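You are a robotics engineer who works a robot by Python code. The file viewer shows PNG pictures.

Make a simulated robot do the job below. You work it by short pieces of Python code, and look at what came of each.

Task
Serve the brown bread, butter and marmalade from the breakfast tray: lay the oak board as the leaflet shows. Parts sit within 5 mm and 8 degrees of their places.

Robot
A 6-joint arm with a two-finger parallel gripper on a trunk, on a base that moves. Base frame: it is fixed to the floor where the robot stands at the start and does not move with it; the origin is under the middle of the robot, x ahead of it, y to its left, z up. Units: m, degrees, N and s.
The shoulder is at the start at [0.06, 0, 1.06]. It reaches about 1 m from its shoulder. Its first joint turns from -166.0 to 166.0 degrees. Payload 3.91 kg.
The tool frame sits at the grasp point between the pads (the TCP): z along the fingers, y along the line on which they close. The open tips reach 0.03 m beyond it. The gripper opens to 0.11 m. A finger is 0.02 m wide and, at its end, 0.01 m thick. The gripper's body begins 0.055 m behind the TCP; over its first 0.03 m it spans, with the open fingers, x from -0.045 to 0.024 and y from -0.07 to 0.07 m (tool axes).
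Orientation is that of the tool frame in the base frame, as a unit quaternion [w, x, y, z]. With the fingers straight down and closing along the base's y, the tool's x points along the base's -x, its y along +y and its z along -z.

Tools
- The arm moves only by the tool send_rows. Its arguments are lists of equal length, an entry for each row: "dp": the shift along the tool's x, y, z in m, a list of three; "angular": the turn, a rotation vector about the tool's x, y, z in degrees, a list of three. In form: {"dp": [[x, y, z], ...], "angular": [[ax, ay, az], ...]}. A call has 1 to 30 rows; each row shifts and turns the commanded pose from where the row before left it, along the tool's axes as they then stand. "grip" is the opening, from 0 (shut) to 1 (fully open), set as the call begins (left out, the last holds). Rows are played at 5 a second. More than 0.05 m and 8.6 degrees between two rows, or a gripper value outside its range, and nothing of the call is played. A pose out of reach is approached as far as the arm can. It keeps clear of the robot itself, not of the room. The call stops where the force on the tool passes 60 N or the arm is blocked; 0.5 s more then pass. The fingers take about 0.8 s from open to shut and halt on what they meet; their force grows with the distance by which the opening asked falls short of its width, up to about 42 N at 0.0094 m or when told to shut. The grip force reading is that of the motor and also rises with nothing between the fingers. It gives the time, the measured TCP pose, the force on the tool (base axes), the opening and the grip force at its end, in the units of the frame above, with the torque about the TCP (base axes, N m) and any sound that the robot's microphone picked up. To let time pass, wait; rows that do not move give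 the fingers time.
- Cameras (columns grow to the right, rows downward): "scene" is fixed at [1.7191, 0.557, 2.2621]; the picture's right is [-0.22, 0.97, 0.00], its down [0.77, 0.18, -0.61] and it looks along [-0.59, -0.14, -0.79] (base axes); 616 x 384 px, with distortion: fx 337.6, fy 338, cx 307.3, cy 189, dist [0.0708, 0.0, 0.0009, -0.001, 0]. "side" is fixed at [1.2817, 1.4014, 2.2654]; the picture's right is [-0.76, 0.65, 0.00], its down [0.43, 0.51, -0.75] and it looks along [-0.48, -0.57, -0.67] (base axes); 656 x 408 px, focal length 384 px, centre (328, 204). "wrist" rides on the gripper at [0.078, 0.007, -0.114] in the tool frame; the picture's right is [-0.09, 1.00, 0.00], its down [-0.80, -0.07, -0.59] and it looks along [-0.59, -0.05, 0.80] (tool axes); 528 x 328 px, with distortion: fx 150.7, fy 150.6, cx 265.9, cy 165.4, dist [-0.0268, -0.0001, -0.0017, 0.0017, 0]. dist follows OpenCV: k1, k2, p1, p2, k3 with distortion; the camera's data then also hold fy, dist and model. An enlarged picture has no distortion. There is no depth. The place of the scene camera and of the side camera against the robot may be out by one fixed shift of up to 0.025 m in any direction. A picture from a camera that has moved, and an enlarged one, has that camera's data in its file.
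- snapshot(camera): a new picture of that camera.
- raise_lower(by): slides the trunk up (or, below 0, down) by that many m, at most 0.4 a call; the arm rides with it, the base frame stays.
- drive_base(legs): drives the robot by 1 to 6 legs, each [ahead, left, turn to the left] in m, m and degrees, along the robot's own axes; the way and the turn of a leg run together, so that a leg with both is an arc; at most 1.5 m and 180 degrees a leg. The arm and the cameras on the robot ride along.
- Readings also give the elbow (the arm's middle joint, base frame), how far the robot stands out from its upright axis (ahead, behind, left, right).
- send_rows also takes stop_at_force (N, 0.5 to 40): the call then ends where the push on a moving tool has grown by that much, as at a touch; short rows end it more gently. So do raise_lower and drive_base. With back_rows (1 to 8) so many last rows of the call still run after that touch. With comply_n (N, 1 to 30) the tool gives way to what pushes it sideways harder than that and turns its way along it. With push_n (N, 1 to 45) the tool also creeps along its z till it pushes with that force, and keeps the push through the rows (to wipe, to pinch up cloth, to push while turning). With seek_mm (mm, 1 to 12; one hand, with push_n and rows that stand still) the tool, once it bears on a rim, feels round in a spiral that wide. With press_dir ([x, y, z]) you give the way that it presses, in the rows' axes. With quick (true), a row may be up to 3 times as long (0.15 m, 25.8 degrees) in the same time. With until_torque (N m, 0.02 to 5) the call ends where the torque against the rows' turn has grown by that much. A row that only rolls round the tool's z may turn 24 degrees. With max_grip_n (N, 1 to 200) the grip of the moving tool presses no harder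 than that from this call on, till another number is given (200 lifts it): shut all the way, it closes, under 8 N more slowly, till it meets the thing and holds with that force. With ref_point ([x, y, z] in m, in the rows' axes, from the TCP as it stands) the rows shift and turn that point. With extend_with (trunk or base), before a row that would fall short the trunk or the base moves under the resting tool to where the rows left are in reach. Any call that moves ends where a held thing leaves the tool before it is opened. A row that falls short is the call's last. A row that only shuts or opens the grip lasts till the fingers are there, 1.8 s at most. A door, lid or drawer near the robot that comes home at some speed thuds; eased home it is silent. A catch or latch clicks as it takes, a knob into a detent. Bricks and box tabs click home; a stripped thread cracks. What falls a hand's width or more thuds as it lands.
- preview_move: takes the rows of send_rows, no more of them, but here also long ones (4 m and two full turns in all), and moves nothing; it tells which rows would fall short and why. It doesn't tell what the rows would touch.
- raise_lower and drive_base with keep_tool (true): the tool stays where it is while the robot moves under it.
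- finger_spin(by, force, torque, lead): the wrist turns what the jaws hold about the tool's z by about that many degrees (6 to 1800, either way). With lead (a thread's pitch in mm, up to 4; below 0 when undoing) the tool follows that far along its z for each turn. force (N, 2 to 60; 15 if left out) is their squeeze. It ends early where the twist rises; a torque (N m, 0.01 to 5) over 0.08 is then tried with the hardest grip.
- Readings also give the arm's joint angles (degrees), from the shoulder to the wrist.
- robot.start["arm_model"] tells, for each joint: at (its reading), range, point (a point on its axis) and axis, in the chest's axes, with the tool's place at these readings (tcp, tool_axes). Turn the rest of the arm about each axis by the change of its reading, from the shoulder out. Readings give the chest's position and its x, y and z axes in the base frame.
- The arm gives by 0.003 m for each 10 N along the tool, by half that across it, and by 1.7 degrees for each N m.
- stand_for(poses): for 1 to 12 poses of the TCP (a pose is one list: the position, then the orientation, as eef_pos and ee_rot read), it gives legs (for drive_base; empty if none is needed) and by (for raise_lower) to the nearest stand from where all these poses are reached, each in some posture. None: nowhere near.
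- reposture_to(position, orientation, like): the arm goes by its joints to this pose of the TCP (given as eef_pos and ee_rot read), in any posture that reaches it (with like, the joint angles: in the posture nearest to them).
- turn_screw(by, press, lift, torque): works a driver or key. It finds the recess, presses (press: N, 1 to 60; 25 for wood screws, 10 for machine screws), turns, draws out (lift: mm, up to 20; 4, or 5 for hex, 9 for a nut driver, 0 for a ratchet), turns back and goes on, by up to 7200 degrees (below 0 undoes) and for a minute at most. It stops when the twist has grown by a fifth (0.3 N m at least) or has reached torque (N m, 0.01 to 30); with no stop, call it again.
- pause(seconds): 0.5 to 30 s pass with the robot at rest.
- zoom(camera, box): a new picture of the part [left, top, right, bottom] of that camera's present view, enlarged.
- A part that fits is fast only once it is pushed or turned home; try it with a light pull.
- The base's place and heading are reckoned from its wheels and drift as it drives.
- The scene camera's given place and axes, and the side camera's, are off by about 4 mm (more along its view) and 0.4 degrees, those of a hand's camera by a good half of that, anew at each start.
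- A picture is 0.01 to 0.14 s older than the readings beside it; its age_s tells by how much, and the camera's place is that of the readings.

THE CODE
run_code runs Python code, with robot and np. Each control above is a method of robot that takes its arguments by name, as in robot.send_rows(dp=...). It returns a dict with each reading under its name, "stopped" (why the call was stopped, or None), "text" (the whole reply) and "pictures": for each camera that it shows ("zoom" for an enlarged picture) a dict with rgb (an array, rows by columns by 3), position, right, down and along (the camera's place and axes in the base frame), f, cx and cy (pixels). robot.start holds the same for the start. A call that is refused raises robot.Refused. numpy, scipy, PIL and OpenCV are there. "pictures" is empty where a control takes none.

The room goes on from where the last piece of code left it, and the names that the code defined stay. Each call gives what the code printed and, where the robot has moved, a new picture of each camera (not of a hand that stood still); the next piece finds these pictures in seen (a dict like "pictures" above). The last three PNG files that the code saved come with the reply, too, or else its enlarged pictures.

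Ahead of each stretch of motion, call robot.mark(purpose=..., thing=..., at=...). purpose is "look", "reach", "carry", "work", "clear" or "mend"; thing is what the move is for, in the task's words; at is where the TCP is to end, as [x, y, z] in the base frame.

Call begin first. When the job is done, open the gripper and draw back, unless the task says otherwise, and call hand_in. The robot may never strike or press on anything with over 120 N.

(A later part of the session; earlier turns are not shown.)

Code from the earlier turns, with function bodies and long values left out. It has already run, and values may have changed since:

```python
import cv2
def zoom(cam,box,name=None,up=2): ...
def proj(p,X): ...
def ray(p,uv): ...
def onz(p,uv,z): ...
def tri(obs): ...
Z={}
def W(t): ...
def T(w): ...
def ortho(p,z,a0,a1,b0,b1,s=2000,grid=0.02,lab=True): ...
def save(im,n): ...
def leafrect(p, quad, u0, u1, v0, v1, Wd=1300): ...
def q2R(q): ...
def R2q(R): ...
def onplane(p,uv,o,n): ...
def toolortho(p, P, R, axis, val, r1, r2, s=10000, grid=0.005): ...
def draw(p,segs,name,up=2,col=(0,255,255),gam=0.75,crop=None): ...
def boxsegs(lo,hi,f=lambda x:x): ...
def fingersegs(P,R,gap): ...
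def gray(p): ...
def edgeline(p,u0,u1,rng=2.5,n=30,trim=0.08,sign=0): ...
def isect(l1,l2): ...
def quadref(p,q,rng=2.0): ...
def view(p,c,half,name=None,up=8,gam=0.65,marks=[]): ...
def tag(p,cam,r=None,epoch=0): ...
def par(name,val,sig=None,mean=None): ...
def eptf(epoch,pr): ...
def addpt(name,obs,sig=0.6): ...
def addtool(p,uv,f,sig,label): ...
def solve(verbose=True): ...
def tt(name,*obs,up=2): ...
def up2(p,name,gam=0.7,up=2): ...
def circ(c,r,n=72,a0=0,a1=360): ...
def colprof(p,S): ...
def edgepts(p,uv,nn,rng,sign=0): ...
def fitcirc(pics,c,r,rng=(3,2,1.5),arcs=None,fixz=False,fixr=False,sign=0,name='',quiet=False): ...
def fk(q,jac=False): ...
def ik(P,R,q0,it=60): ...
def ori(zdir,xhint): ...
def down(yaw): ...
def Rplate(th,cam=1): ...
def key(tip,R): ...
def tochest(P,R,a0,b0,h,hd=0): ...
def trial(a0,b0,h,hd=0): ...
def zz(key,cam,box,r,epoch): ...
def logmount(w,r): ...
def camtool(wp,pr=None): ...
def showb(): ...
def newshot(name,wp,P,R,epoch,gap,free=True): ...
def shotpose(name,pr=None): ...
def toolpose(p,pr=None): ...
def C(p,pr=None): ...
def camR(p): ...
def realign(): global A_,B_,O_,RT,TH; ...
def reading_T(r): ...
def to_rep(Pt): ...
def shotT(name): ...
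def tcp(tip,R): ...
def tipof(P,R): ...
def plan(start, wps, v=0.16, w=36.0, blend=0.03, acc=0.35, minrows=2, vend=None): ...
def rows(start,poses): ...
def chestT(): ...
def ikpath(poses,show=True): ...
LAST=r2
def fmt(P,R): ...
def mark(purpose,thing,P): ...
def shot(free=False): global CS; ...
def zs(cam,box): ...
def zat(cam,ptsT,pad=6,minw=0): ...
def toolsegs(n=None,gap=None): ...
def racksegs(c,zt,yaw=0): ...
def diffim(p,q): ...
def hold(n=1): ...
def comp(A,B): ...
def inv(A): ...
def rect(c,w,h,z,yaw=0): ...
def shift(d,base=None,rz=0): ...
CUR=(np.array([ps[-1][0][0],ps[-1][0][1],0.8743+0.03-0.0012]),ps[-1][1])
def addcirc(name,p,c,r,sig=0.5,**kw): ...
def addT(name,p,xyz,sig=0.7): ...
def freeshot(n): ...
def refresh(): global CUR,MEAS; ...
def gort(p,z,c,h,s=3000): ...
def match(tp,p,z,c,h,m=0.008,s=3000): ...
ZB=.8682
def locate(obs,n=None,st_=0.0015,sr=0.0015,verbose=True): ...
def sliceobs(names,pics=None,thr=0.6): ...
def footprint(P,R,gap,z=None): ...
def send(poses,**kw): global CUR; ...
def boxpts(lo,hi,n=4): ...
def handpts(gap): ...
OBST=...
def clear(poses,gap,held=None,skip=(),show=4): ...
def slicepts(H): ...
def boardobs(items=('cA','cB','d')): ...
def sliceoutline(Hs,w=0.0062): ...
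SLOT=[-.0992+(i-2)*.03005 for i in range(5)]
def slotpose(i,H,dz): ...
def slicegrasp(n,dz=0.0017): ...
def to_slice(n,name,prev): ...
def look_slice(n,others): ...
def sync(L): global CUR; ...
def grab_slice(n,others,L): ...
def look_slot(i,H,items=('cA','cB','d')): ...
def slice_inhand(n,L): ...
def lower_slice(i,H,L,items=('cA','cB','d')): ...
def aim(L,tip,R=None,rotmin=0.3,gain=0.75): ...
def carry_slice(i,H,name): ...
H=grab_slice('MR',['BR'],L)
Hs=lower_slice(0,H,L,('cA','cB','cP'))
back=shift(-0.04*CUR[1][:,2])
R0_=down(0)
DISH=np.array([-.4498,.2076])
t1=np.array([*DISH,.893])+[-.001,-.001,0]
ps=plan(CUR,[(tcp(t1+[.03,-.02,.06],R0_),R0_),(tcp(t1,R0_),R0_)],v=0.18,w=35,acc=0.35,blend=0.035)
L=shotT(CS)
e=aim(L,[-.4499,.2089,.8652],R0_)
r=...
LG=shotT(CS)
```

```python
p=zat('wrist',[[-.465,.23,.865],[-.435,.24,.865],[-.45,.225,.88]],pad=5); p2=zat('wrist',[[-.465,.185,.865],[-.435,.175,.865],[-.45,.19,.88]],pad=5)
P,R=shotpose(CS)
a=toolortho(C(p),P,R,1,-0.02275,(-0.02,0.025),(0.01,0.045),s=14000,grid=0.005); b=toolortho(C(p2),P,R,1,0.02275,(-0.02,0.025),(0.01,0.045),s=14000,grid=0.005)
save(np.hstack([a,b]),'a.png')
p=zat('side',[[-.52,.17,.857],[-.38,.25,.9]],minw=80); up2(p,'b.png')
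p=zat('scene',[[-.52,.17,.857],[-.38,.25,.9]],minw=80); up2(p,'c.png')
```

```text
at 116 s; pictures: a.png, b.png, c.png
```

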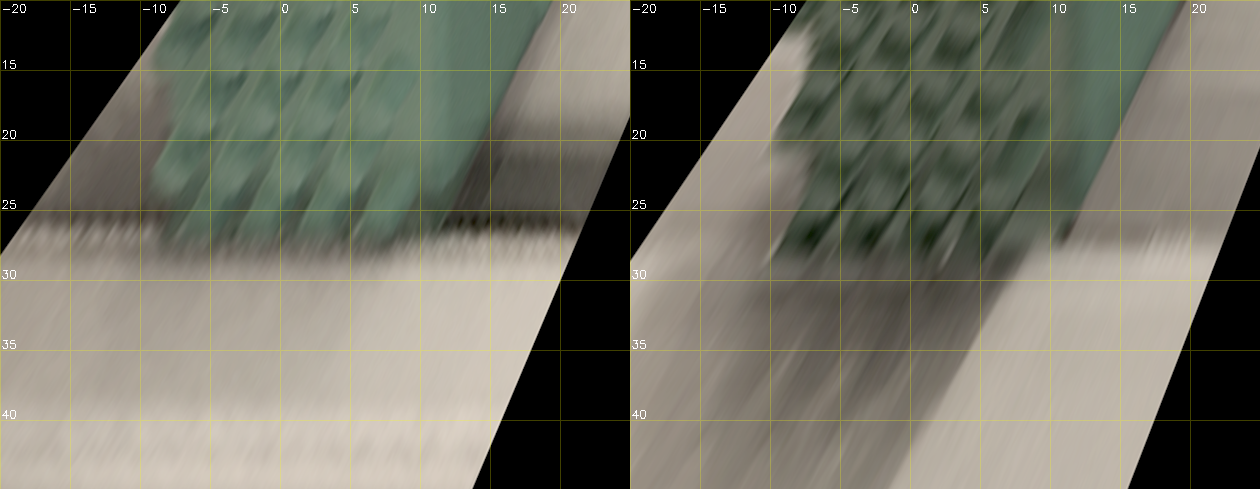

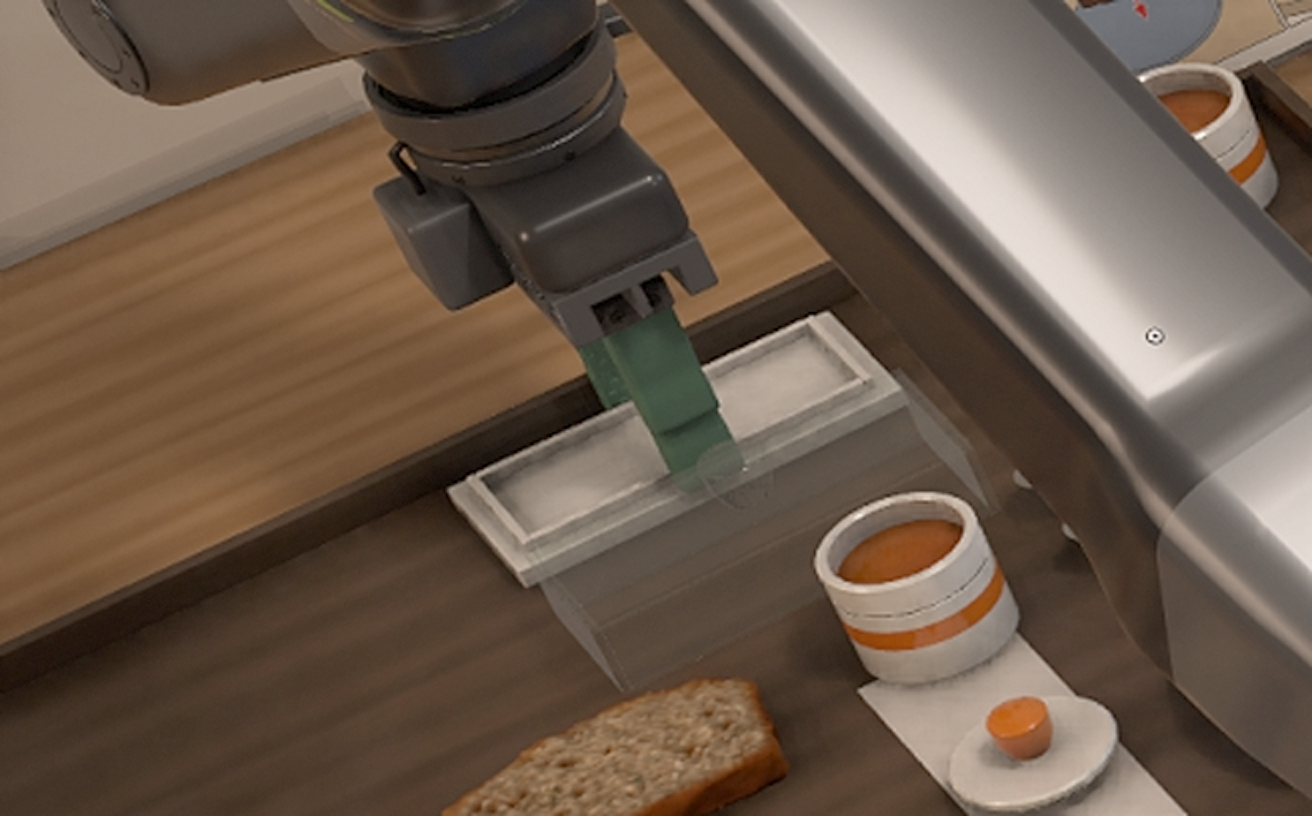

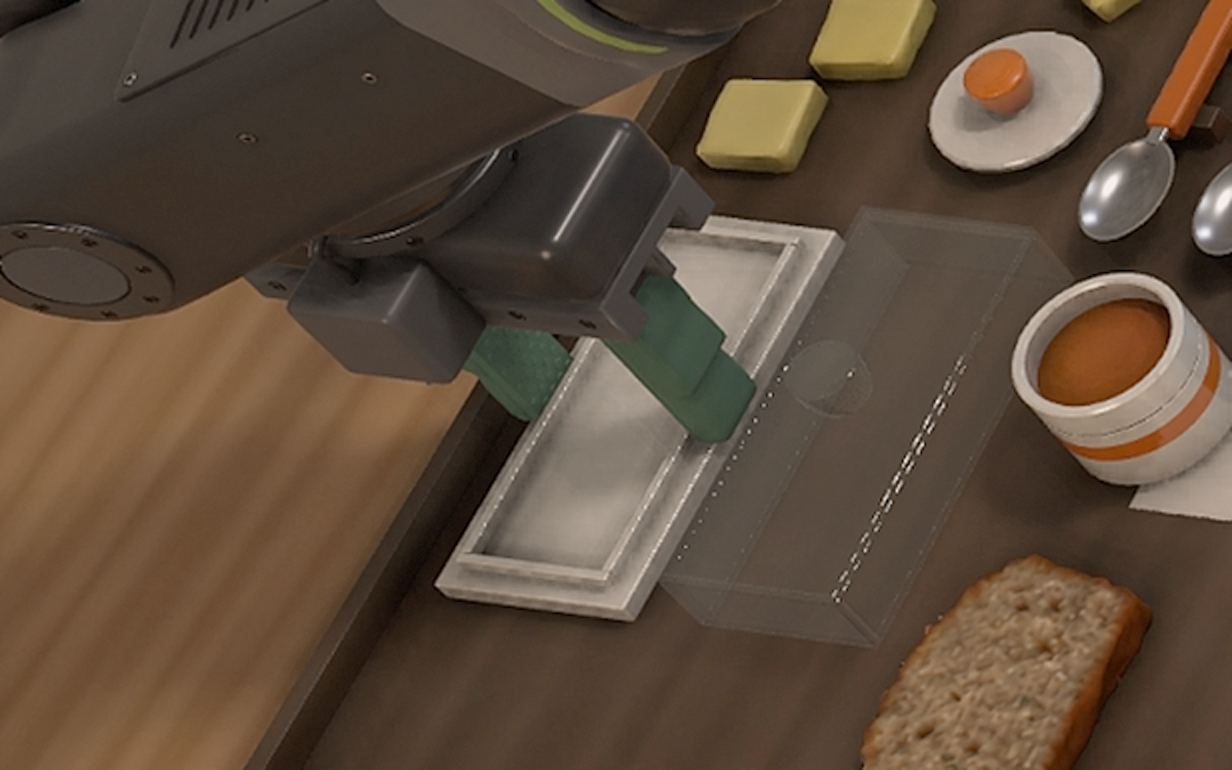

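```python
sync(LG); OBST.pop('dish')
DT=np.array([.09995,.10505])
def carry(t1,R1,zc,thing,fin,gap,held=None,v=0.18,acc=0.25,via=None,blend=0.03,minclear=0.005,**kw):
    t0=tipof(*CUR); R0=CUR[1]
    w=[(tcp([t0[0],t0[1],zc],R0),R0)]+(via or [])+[(tcp([t1[0],t1[1],zc],R1),R1),(tcp(t1,R1),R1)]
    ps=plan(CUR,w,v=v,acc=acc,w=38,blend=blend); ikpath(ps)
    if clear(ps[3:],gap,held)<minclear: print('TOO CLOSE'); return None
    mark('carry',thing,tcp(fin,R1)); return send(ps,**kw)
held=boxpts([-.064,-.029,.027],[.064,.029,.040])
r=carry([DT[0]+.0006+.001,DT[1],.8865],R0_,.972,'butter dish',[*DT,.8725],.0455,held)
shot(); print(fmt(*shotT(CS)))
L=locate(boardobs(('cA','cB'))); print('cmd',fmt(*CUR))
Z['w_d4']=zat('wrist',[[.02,.06,.868],[.18,.06,.868],[.02,.15,.868],[.18,.15,.868]])
draw(C(Z['w_d4']),[rect(DT,.1302,.0604,ZB),rect([0,0],.389,.2993,ZB)],'a.png')
save(np.vstack([ortho(C(Z['w_d4']),ZB,0.04,0.2,0.065,0.155,s=6000,grid=0.01),ortho(C(Z['w_d4']),tipof(*L)[2]+.0023,0.04,0.2,0.065,0.155,s=6000,grid=0.01)]),'b.png')
```

```text
rows 25 end q [  36.   68.   37.    0.   75. -126.] margin [128.  50.  32. 164.  33.  46.] max step [3. 3. 5. 0. 4. 3.]
clear [(('held', 'board'), 8.3, 21), (('tips', 'board'), 17.8, 21), (('held', 'table'), 25.5, 21), (('held', 'in4'), 33.0, 11)]
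t 121.6 tip [100.9 104.2 885.9]  yaw -89.78 tilt(a,b) -0.00 0.00 | err [-0.7 -0.9 -0.6] [0.   0.   0.22] | F [ 0.1 -0.3 -1.2] gap 0.0455 gf 20.2 q [35.7, 68.1, 0.0, 37.2, 0.0, 74.7, -126.5] None []
tip [101.5 104.7 886.1]  yaw -89.77 tilt(a,b) -0.02 -0.07
cA [ 58.1  22.5 868.2  24.9] med 0.07 [87]
cB [141.5  22.6 868.3  25. ] med 0.08 [90]
located tip [102.  104.7 886.9]  yaw -89.79 tilt(a,b) -0.01 -0.08 moved [ 0.5 -0.   0.7] rms 0.21 sd [0.2 0.2 0.4 1.5 1.4 1.2] 8
cmd tip [101.6 105.  886.5]  yaw -90.00 tilt(a,b) 0.00 0.00
at 122 s; pictures: scene, wrist, side, a.png, b.png
```

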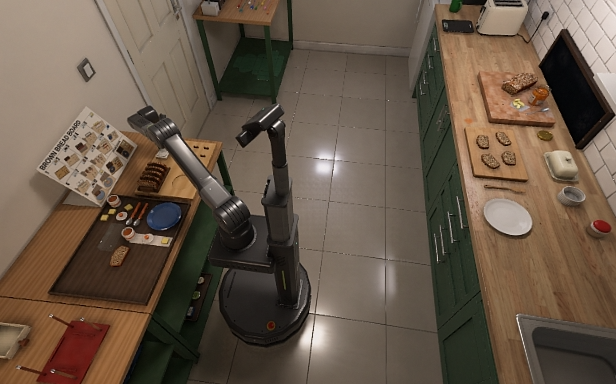

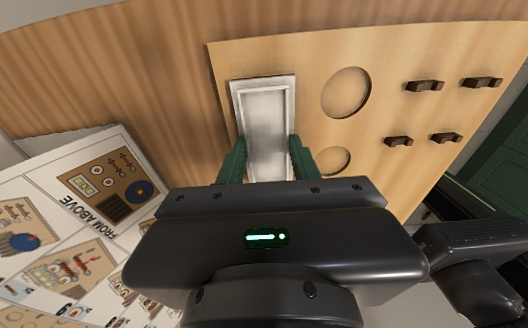

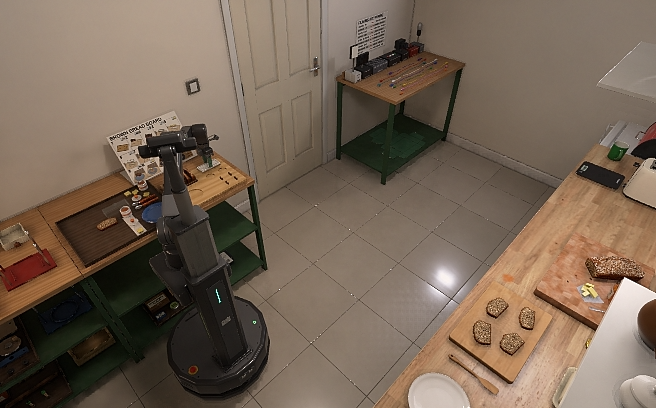

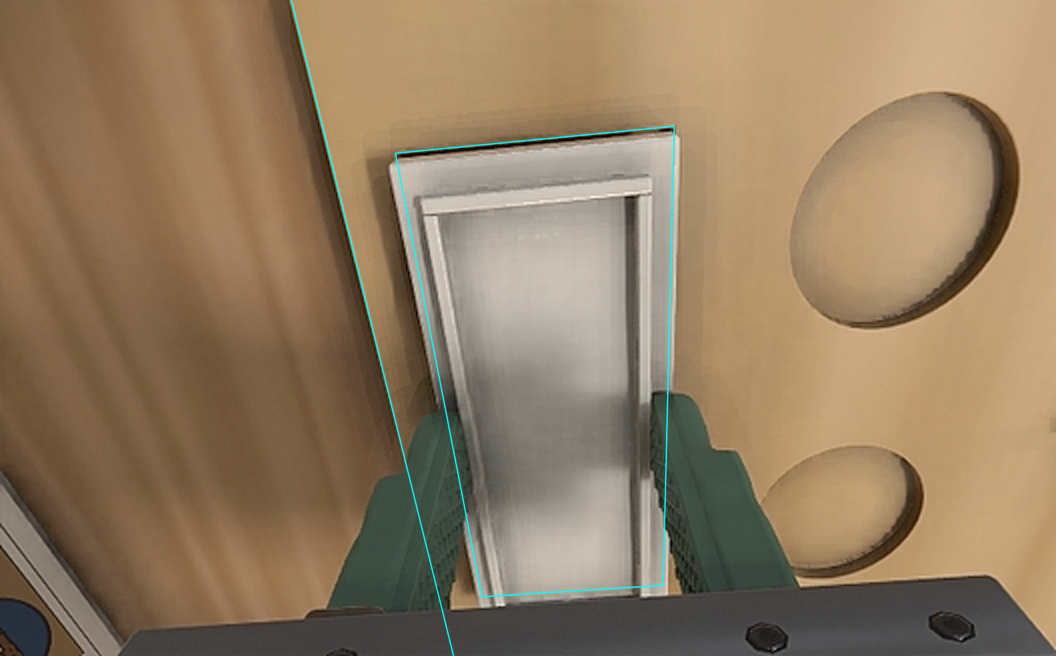

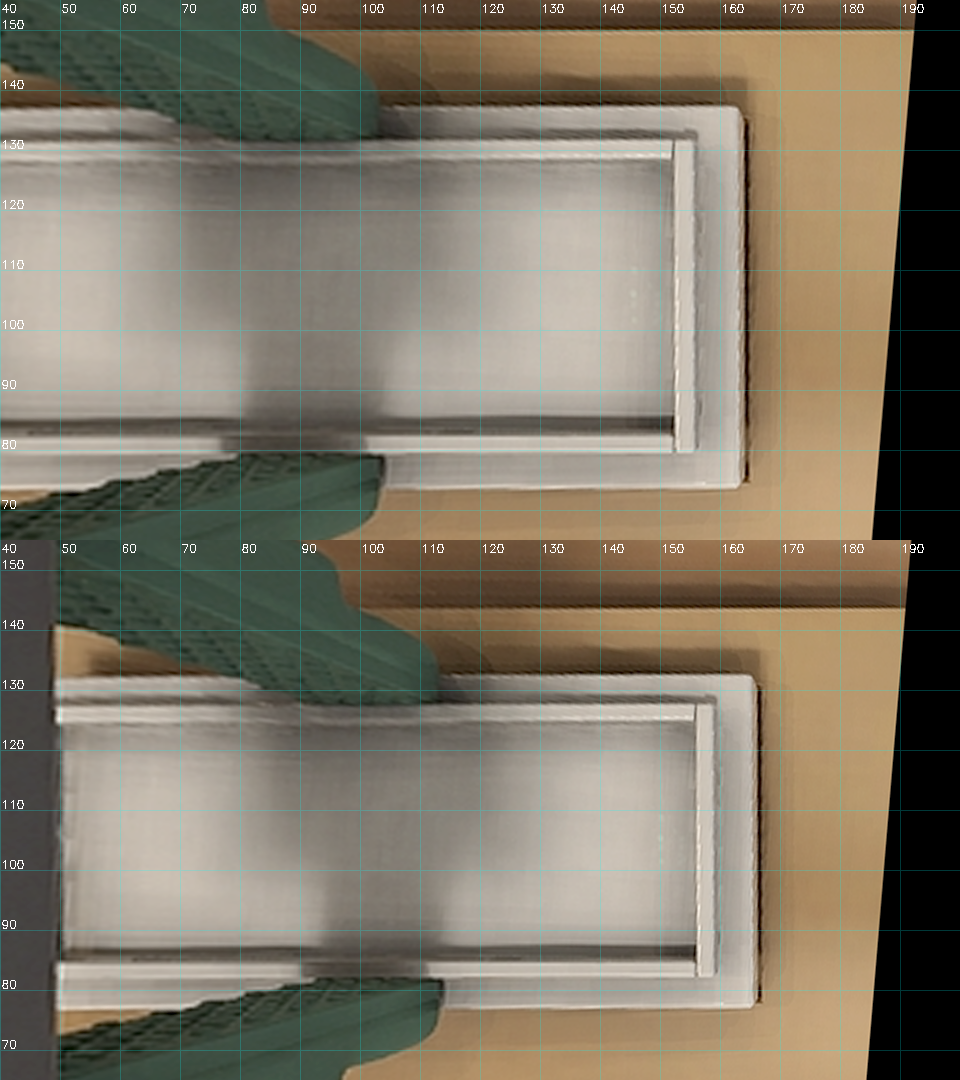

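```python
sync(L)
goal=tipof(*L)+[-.0017,-.0001,0]
e=aim(L,[goal[0],goal[1],.8800],gain=0.8)
r=send(plan(CUR,[e],v=0.02,acc=0.1))
shot(); L=locate(boardobs(('cA','cB'))); sync(L); print('to go',((goal-tipof(*L))*1000).round(1))
p=zat('wrist',[[.02,.06,.868],[.18,.06,.868],[.02,.15,.868],[.18,.15,.868]])
save(np.vstack([ortho(C(p),ZB,0.04,0.2,0.065,0.155,s=6000,grid=0.01),ortho(C(p),tipof(*L)[2]+.0023,0.04,0.2,0.065,0.155,s=6000,grid=0.01)]),'b.png')
d=(goal-tipof(*L))[:2]
if np.abs(d).max()<0.0006:
    r=send(plan(CUR,[shift([0,0,-.010])],v=0.012,acc=0.1),stop_at_force=2.5)
    shot(); L=locate(boardobs(('cA','cB'))); sync(L)
    p=zat('wrist',[[.02,.06,.868],[.18,.06,.868],[.02,.15,.868],[.18,.15,.868]]); up2(p,'a.png')
```

```text
t 122.5 tip [ 99.8 103.6 878.9]  yaw -89.78 tilt(a,b) -0.00 0.00 | err [-0.9 -1.  -1.1] [0.   0.   0.22] | F [-0.1 -0.4 -1.6] gap 0.0455 gf 20.8 q [35.6, 68.4, 0.0, 38.0, 0.0, 73.7, -126.4] None []
cA [ 57.5  21.3 868.2  25.1] med 0.04 [77]
cB [141.3  21.4 868.3  25.1] med 0.07 [90]
located tip [100.1 103.8 879.4]  yaw -89.79 tilt(a,b) -0.06 -0.11 moved [ 0.4  0.7 -0.1] rms 0.18 sd [0.2 0.2 0.3 1.5 1.4 1.2] 8
to go [0.2 0.8 7.4]
at 123 s; pictures: scene, wrist, side, b.png
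```

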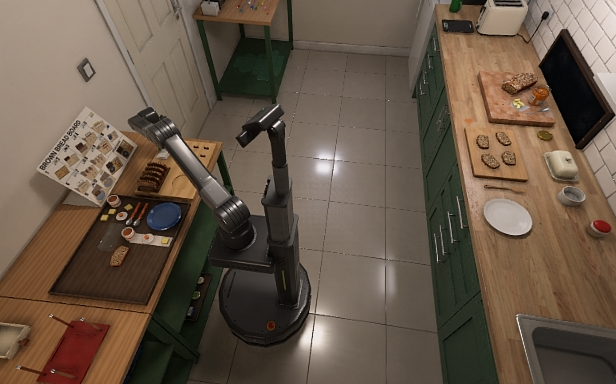

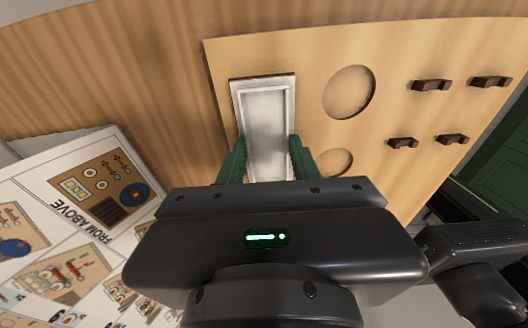

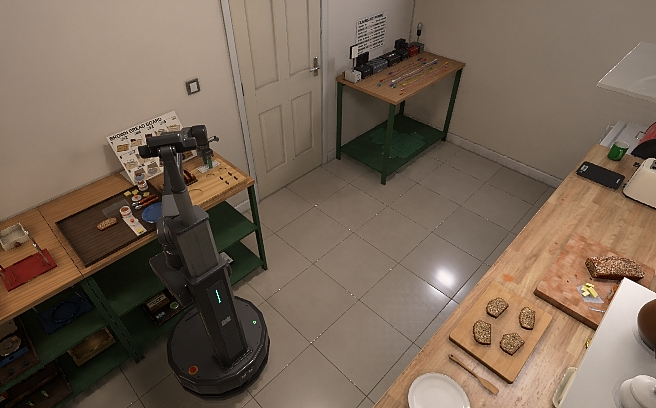

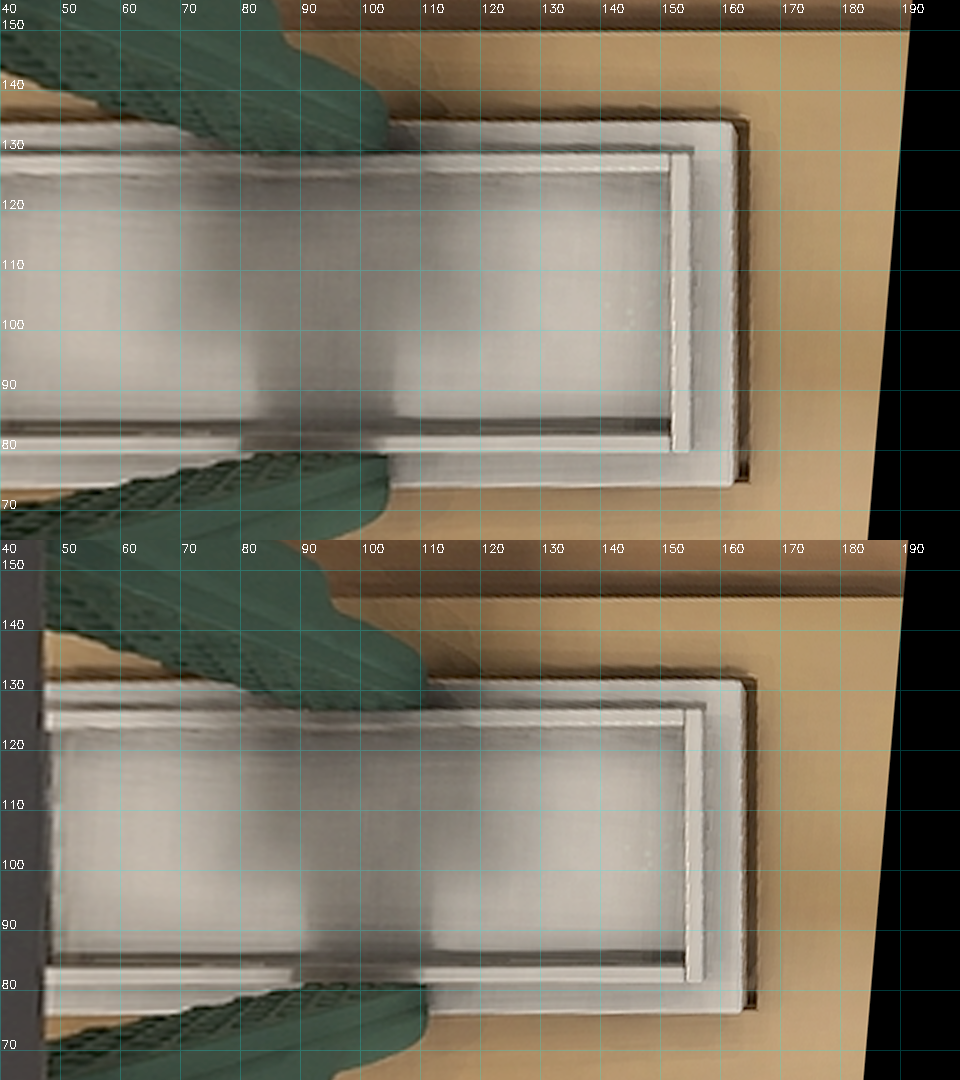

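```python
r=send(plan(CUR,[shift([.0001,.0006,-.0006]),shift([.0001,.0006,-.010])],v=0.01,acc=0.1,blend=0.0005),stop_at_force=2.5)
shot(); L=locate(boardobs(('cA','cB'))); sync(L)
p=zat('wrist',[[.02,.06,.868],[.18,.06,.868],[.02,.15,.868],[.18,.15,.868]]); up2(p,'a.png')
Z['sc_pats']=zat('scene',[[-.38,.11,.857],[-.24,.25,.9],[-.38,.25,.857],[-.24,.11,.857]],minw=90)
Z['sc_patD']=zat('scene',[[-.47,-.13,.857],[-.41,-.07,.87]],minw=90)
save(np.hstack([ortho(C(Z['sc_pats']),0.866,-0.385,-0.235,0.11,0.26,s=5000,grid=0.01),ortho(C(Z['sc_patD']),0.866,-0.485,-0.385,-0.16,-0.01,s=5000,grid=0.01)[:749+1]]),'b.png')
```

```text
t 124.3 tip [ 98.9 105.4 874.1]  yaw -89.89 tilt(a,b) -0.13 -0.22 | err [-1.3  0.9  4.6] [-0.22  0.13  0.11] | F [-1.3  1.  -1.1] gap 0.0455 gf 20.3 q [35.5, 69.0, 0.0, 37.6, 0.0, 73.4, -126.3] stopped in row 6: the force on the tool changed by as much as was asked; the commanded pose now lies on the row's line, as far along as the tool got ["stopped in row 6: the force on the tool changed by as much as was asked; the commanded pose now lies on the row's line, as far along as the tool got"]
cA [ 56.7  21.4 868.2  25.2] med 0.05 [81]
cB [140.9  21.4 868.3  25.2] med 0.08 [90]
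located tip [100.1 105.7 872.9]  yaw -89.80 tilt(a,b) -0.09 -0.19 moved [ 0.7  0.3 -0.7] rms 0.15 sd [0.2 0.2 0.3 1.5 1.4 1.2] 8
at 124 s; pictures: scene, wrist, side, a.png, b.png
```

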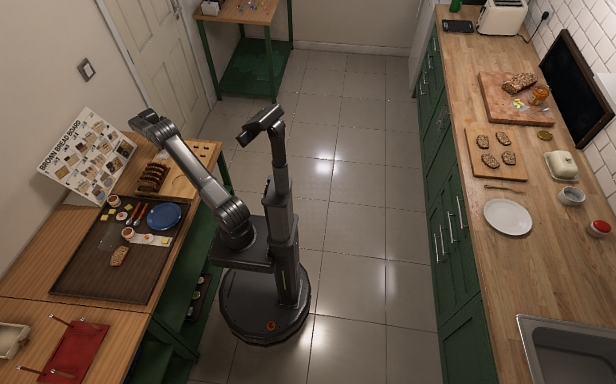

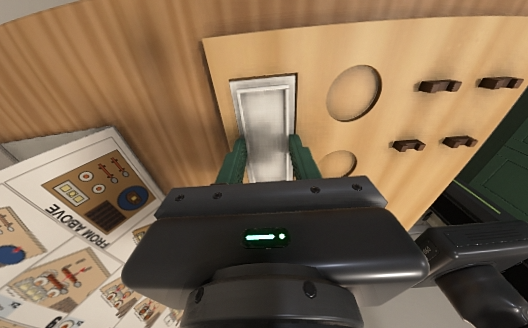

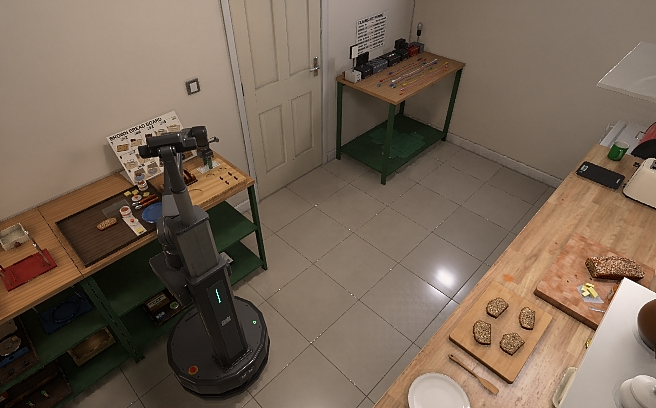

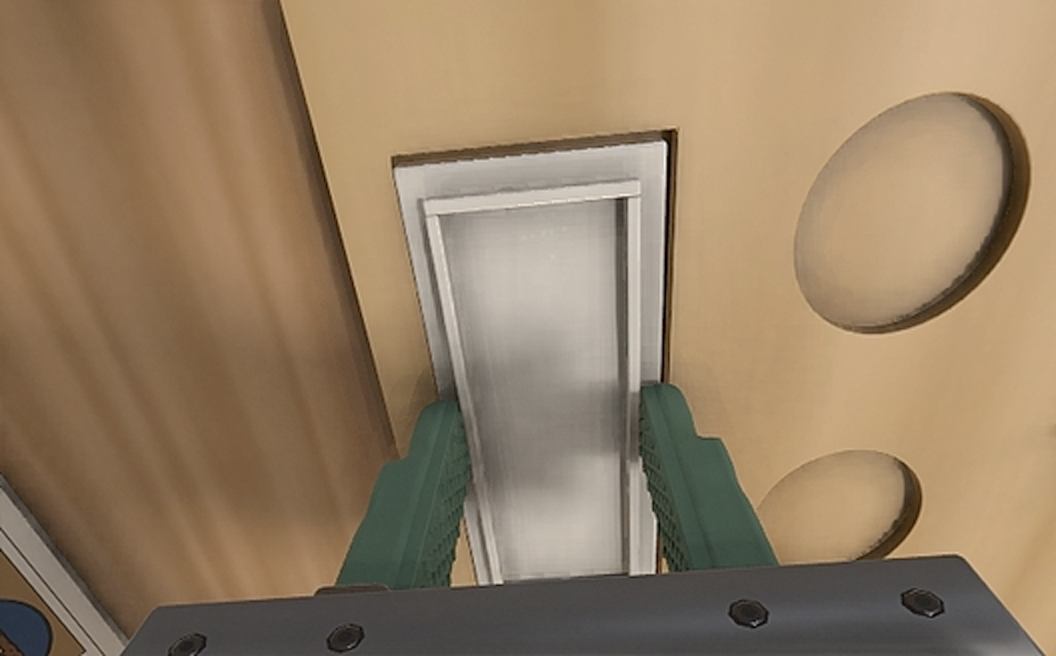

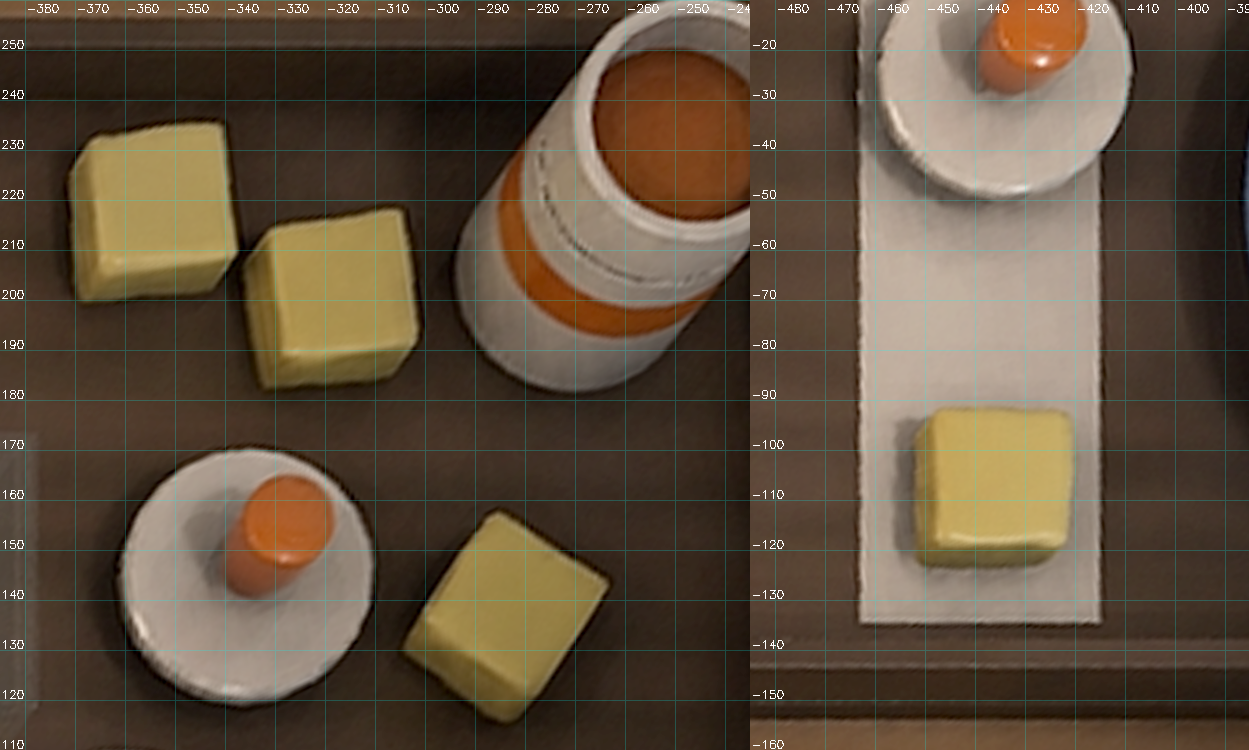

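```python
p=zs('wrist',[45,155,165,245]); Z['plan']=p; up2(p,'a.png')
```

```text
at 124 s; pictures: a.png
```

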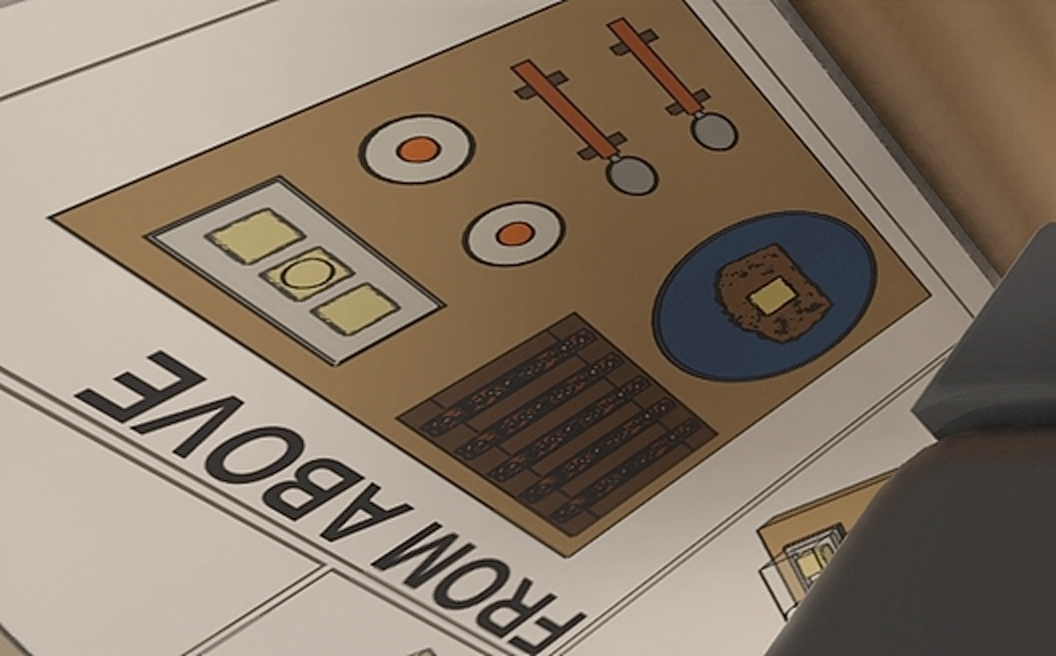

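```python
BR_=np.array([49,217])/2; BL_=np.array([567,557])/2; FL_=np.array([930,295])/2
FR_=isect((BR_,np.array([565,0])/2),(FL_,np.array([685,0])/2))
s_=3400
dst=np.float32([[(x+.205)*s_,(.16-y)*s_] for x,y in [(-.195,.15),(-.195,-.15),(.195,-.15),(.195,.15)]])
Hm=cv2.getPerspectiveTransform(np.float32([BL_,FL_,FR_,BR_])-0.5,dst-0.5)
im=cv2.warpPerspective(Z['plan']['rgb'],Hm,(int(.41*s_),int(.32*s_)),flags=cv2.INTER_CUBIC); im=np.ascontiguousarray((255*(im/255.)**0.6).astype(np.uint8)); ov=im.copy()
for a in range(-200,201,20):
    x=int((a/1000+.205)*s_); cv2.line(ov,(x,0),(x,2000),(0,255,255),1); [cv2.putText(I,str(a),(x+1,12),0,.4,(0,0,0),1) for I in(im,ov)]
for b in range(-160,161,20):
    y=int((.16-b/1000)*s_); cv2.line(ov,(0,y),(2000,y),(0,255,255),1); [cv2.putText(I,str(b),(1,y-2),0,.4,(0,0,0),1) for I in(im,ov)]
save(cv2.addWeighted(im,.75,ov,.25,0),'a.png')
```

```text
at 124 s; pictures: a.png
```

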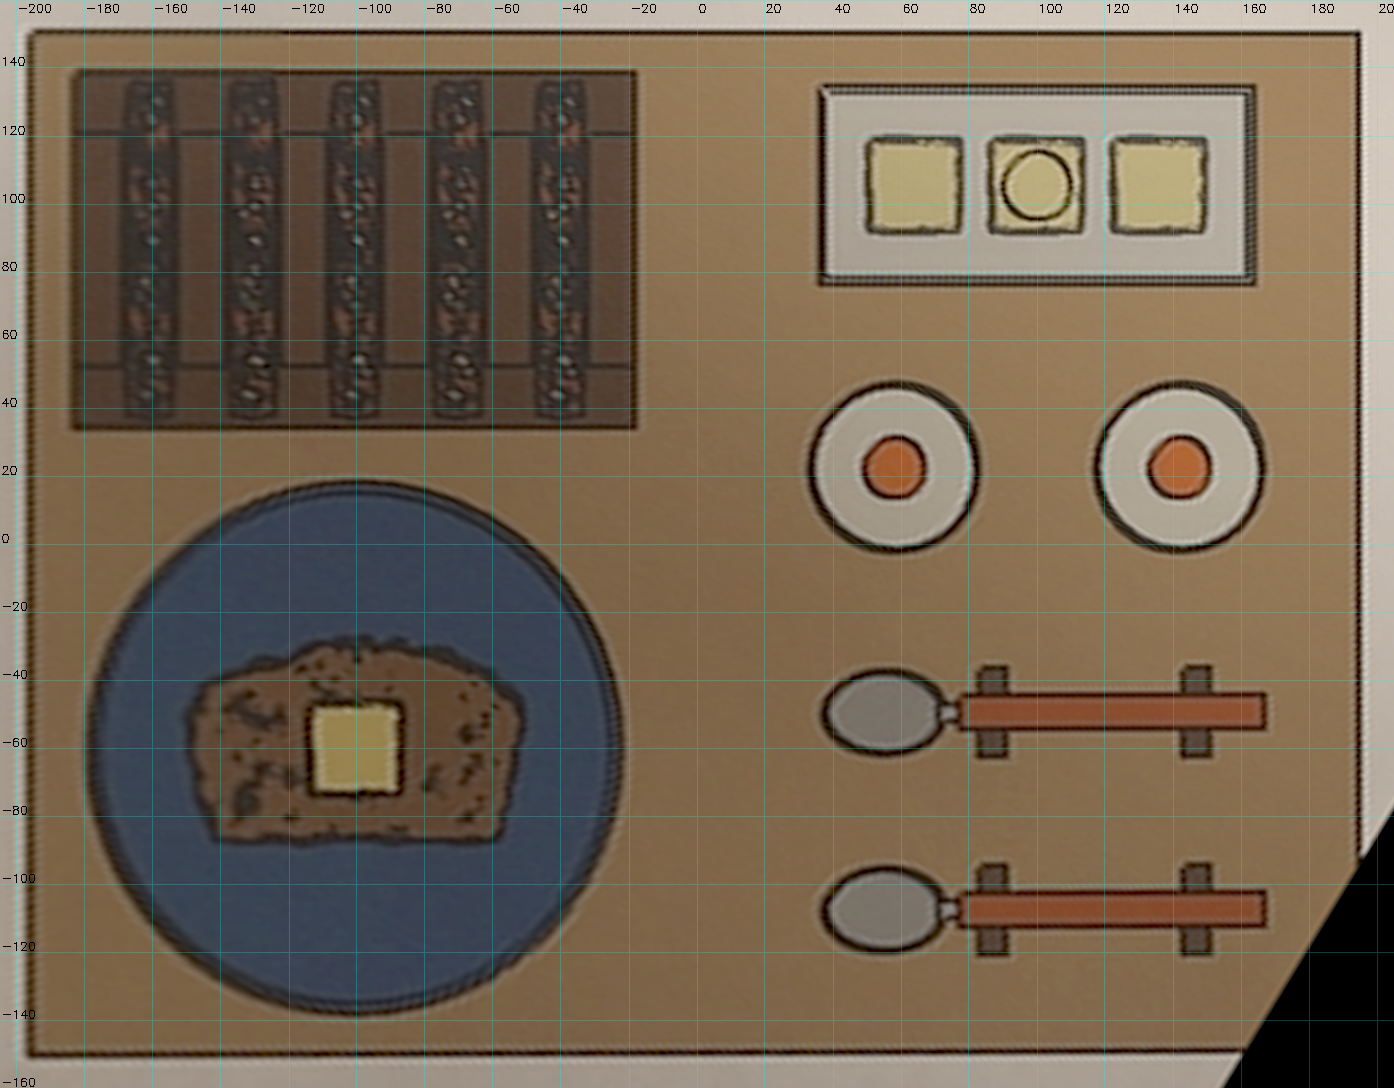

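```python
OBST['dish']=(.036,.164,.076,.134,.8755)
PAT={'A':(-.3525,.2215,6.),'B':(-.3165,.203,7.5),'C':(-.282,.139,-35.),'D':(-.4347,-.105,0.)}
def release(gap,thing,dz=0.015):
    up=shift([0,0,dz]); mark('clear',thing,up[0])
    return send(hold()+plan(CUR,[up],v=0.08,acc=0.3),grip=gap/0.11)
def reach(t1,R1,zc,thing,fin,gap,via=None,v=0.22,acc=0.35,minclear=0.005,g0=None,zc1=None):
    t0=tipof(*CUR); R0=CUR[1]
    w=[(tcp([t0[0],t0[1],zc],R0),R0)]+(via or [])+[(tcp([t1[0],t1[1],zc1 or zc],R1),R1),(tcp(t1,R1),R1)]
    ps=plan(CUR,w,v=v,acc=acc,w=40,blend=0.03); ikpath(ps)
    if min(clear(ps[2:],gap),clear(ps[1:6],g0 or LAST['finger_gap'],show=2))<minclear: print('TOO CLOSE'); return None
    mark('reach',thing,tcp(fin,R1)); return send(ps,grip=gap/0.11,max_grip_n=200)
release(.052,'butter dish')
a,b,y=PAT['B']; Rg=down(y)
r=reach([a-.0005,b,.885],Rg,.96,'first butter pat',[a,b,.8615],.034)
shot(); print(fmt(*shotT(CS)))
Z['w_p1']=zat('wrist',[[-.38,.11,.857],[-.25,.11,.857],[-.38,.245,.857],[-.25,.245,.857]])
save(ortho(C(Z['w_p1']),0.866,-0.385,-0.245,0.11,0.25,s=7500,grid=0.01),'a.png'); up2(Z['w_p1'],'b.png')
```

```text
t 125.8 tip [100.3 105.3 887.8]  yaw -89.66 tilt(a,b) -0.34 0.14 | err [ 0.1 -0.4 -0.2] [0.14 0.34 0.34] | F [-0.3  0.2  0. ] gap 0.0517 gf 0.0 q [35.7, 67.9, 0.0, 37.5, 0.4, 74.5, -126.6] None []
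rows 17 end q [ -1.  58.  59.  -0.  62. -97.] margin [128.  50.  33. 164.  35.  45.] max step [4. 3. 5. 0. 3. 3.]
clear [(('tips', 'pot2'), 14.9, 13), (('fing', 'pot2'), 19.0, 14), (('tips', 'lid2'), 20.6, 14), (('tips', 'wallB'), 21.0, 14)]
clear [(('tips', 'in4'), 34.1, 4), (('tips', 'dish'), 37.5, 0)]
t 130.2 tip [-317.2  201.9  886.3]  yaw -82.63 tilt(a,b) -0.46 0.01 | err [-0.2 -1.1  1.3] [ 0.01  0.46 -0.13] | F [-0.5  0.2 -0.4] gap 0.0336 gf 0.1 q [-1.2, 57.6, 0.0, 59.9, 0.3, 62.3, -97.0] None []
tip [-317.3  201.5  886.1]  yaw -82.59 tilt(a,b) -0.34 0.05
at 130 s; pictures: scene, wrist, side, a.png, b.png
```

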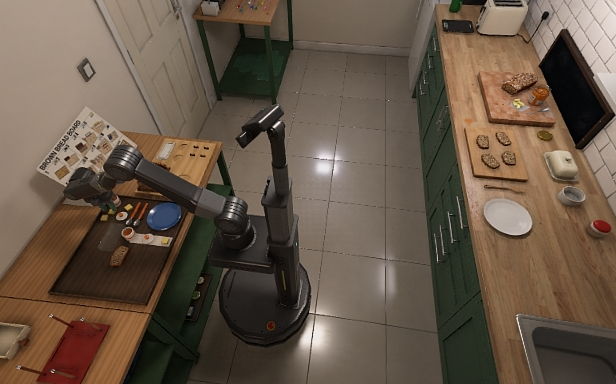

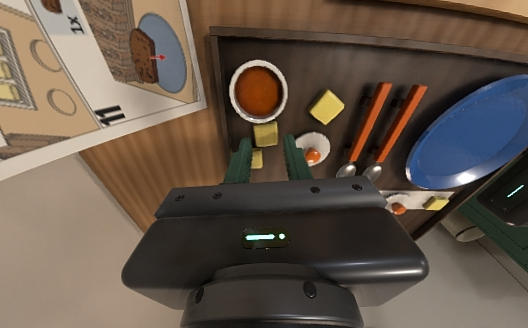

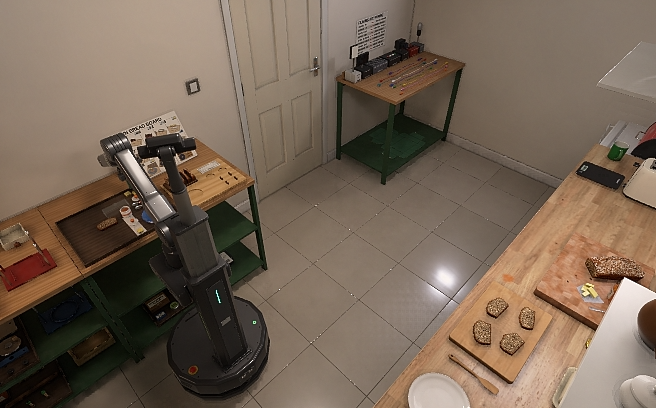

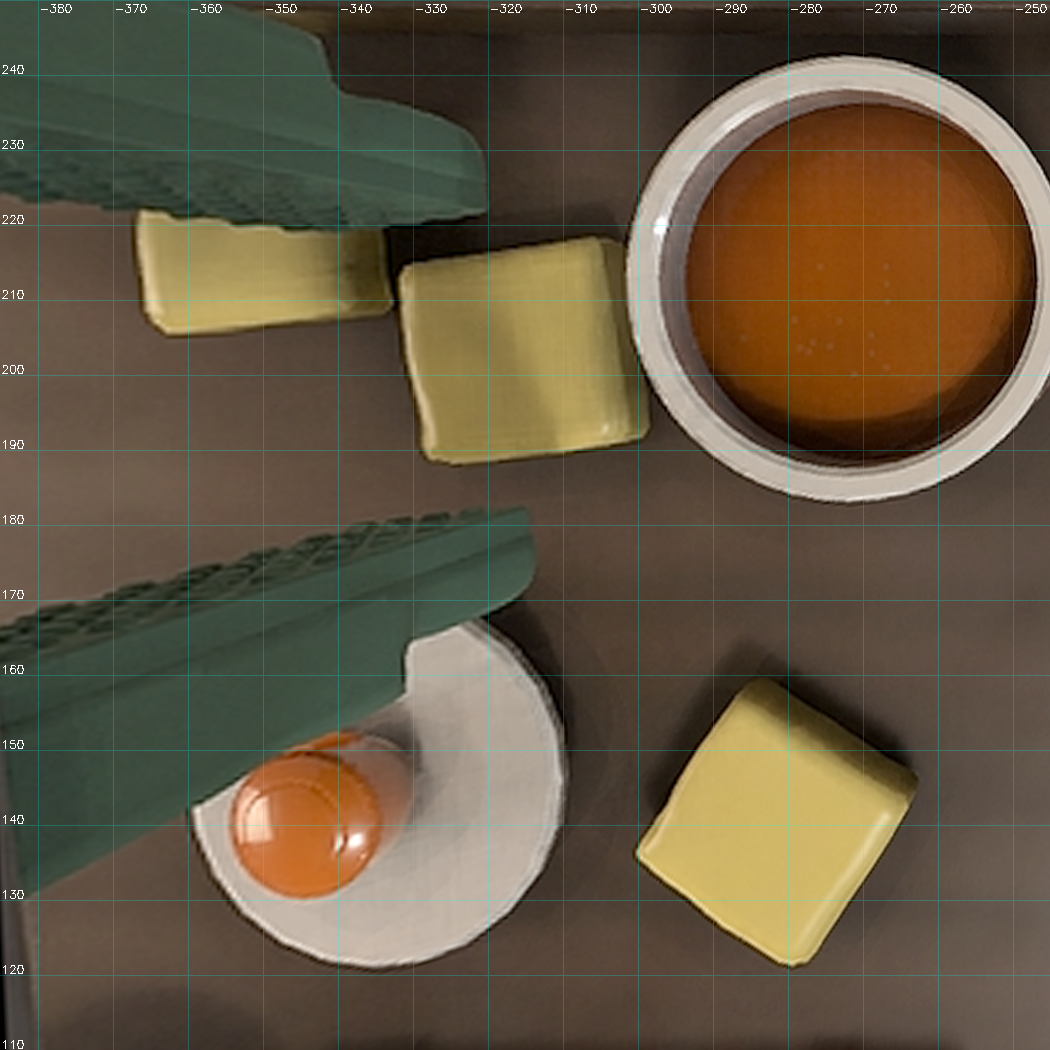

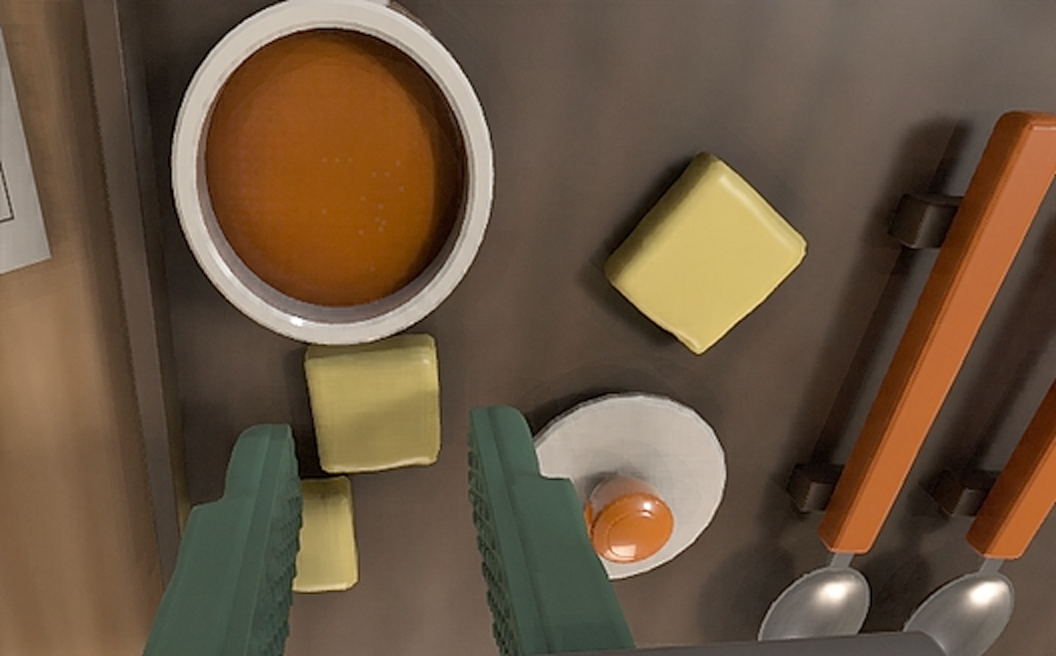

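```python
def grab(L,tip,R,force,gapr,dz0=0.012,stop=3,rotmin=0.6,grip=None):
    sync(L); e=aim(L,tip,R,rotmin=rotmin); h=tipof(*CUR)[2]-tip[2]
    kw={} if grip is None else dict(grip=grip/0.11)
    r=send(plan(CUR,[shift([0,0,max(h-0.008,h*0.5)],e),e],v=0.025,acc=0.1,blend=0.003),stop_at_force=stop,**kw)
    if r['stopped'] and tipof(*MEAS)[2]-tip[2]>0.003: print('EARLY STOP'); return False
    r=send(hold(),grip=0,max_grip_n=force)
    return gapr[0]<r['finger_gap']<gapr[1]
L=shotT(CS)
ok=grab(L,[-.3165,.2032,.8617],down(7.5),6,(.025,.030)); print(ok)
shot(); LG=shotT(CS); print(fmt(*LG)); sync(LG)
def inhand(zoff,hw=0.03,s=10000,hw2=None,x1=None):
    P,R=shotT(CS); t=tipof(P,R)
    p=zat('wrist',[P+R@[x,y,0.03-zoff] for x in(-hw,x1 or hw) for y in(-(hw2 or hw),hw2 or hw)],pad=3)
    Pw,Rw=shotpose(CS); return toolortho(C(p),Pw,Rw,2,0.03-zoff,(-hw,(x1 or hw)+1e-7),(-(hw2 or hw),(hw2 or hw)+1e-7),s=s)
im0=inhand(.004)
PT_=[(.064,.1053),(.1,.1053),(.136,.1053)]
if ok:
    r=carry([PT_[0][0]+.0003,PT_[0][1],.889],R0_,.96,'first butter pat',[*PT_[0],.876],.0275,boxpts([-.014,-.014,.026],[.014,.014,.035]),v=0.2,acc=0.3)
    shot(); L=locate(boardobs(('cA','cB'))); print('cmd',fmt(*CUR))
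    save(np.hstack([im0,inhand(.004)]),'a.png')
    p=zat('wrist',[[.02,.06,.868],[.18,.06,.868],[.02,.15,.868],[.18,.15,.868]]); Z['w_dish5']=p
    save(ortho(C(p),.8753,0.02,0.18,0.065,0.145,s=8000,grid=0.01),'b.png')
```

```text
t 131.9 tip [-317.1  204.1  861.4]  yaw -82.63 tilt(a,b) -0.35 -0.11 | err [-0.4  1.4 -0.3] [-0.11  0.35 -0.13] | F [-0.1 -0.4 -0.7] gap 0.0336 gf 0.0 q [-1.1, 59.8, 0.0, 59.8, 0.3, 60.1, -97.2] None []
t 134.1 tip [-317.   203.6  861.5]  yaw -82.51 tilt(a,b) -0.23 -0.22 | err [-0.3  0.8 -0.2] [-0.22  0.23 -0.01] | F [ 0.2  1.3 -0.4] gap 0.0264 gf 16.5 q [-1.1, 59.9, 0.0, 59.7, 0.4, 60.5, -97.2] stopped in row 1: the held thing left the tool; the commanded pose is now the measured one ['mean force: [-0.23, 0.04, -0.09]', 'stopped in row 1: the held thing left the tool; the commanded pose is now the measured one']
True
tip [-316.7  203.5  860.8]  yaw -82.56 tilt(a,b) -0.29 -0.22
rows 18 end q [  33.   65.   44.    0.   71. -124.] margin [131.  53.  41. 164.  38.  48.] max step [4. 2. 4. 0. 4. 3.]
clear [(('held', 'dish'), 8.5, 14), (('tips', 'dish'), 13.0, 14), (('held', 'board'), 15.8, 14), (('tips', 'board'), 20.3, 14)]
t 138.2 tip [ 67.6 106.2 887.6]  yaw -89.89 tilt(a,b) -0.12 -0.10 | err [ 3.3  0.9 -1.4] [-0.1   0.12  0.11] | F [-0.1 -0.3 -0.4] gap 0.027 gf 5.5 q [33.3, 64.9, 0.0, 43.8, 0.0, 71.2, -124.0] None []
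cA [ 58.6  22.5 868.2  25. ] med 0.03 [90]
cB [142.2  22.4 868.3  25. ] med 0.08 [90]
located tip [ 67.6 105.8 888.2]  yaw -89.94 tilt(a,b) -0.04 -0.08 moved [-0.5 -0.3  0.1] rms 0.2 sd [0.1 0.2 0.3 1.5 1.4 1.2] 8
cmd tip [ 64.3 105.3 889. ]  yaw -90.00 tilt(a,b) 0.00 0.00
at 138 s; pictures: scene, wrist, side, a.png, b.png
```

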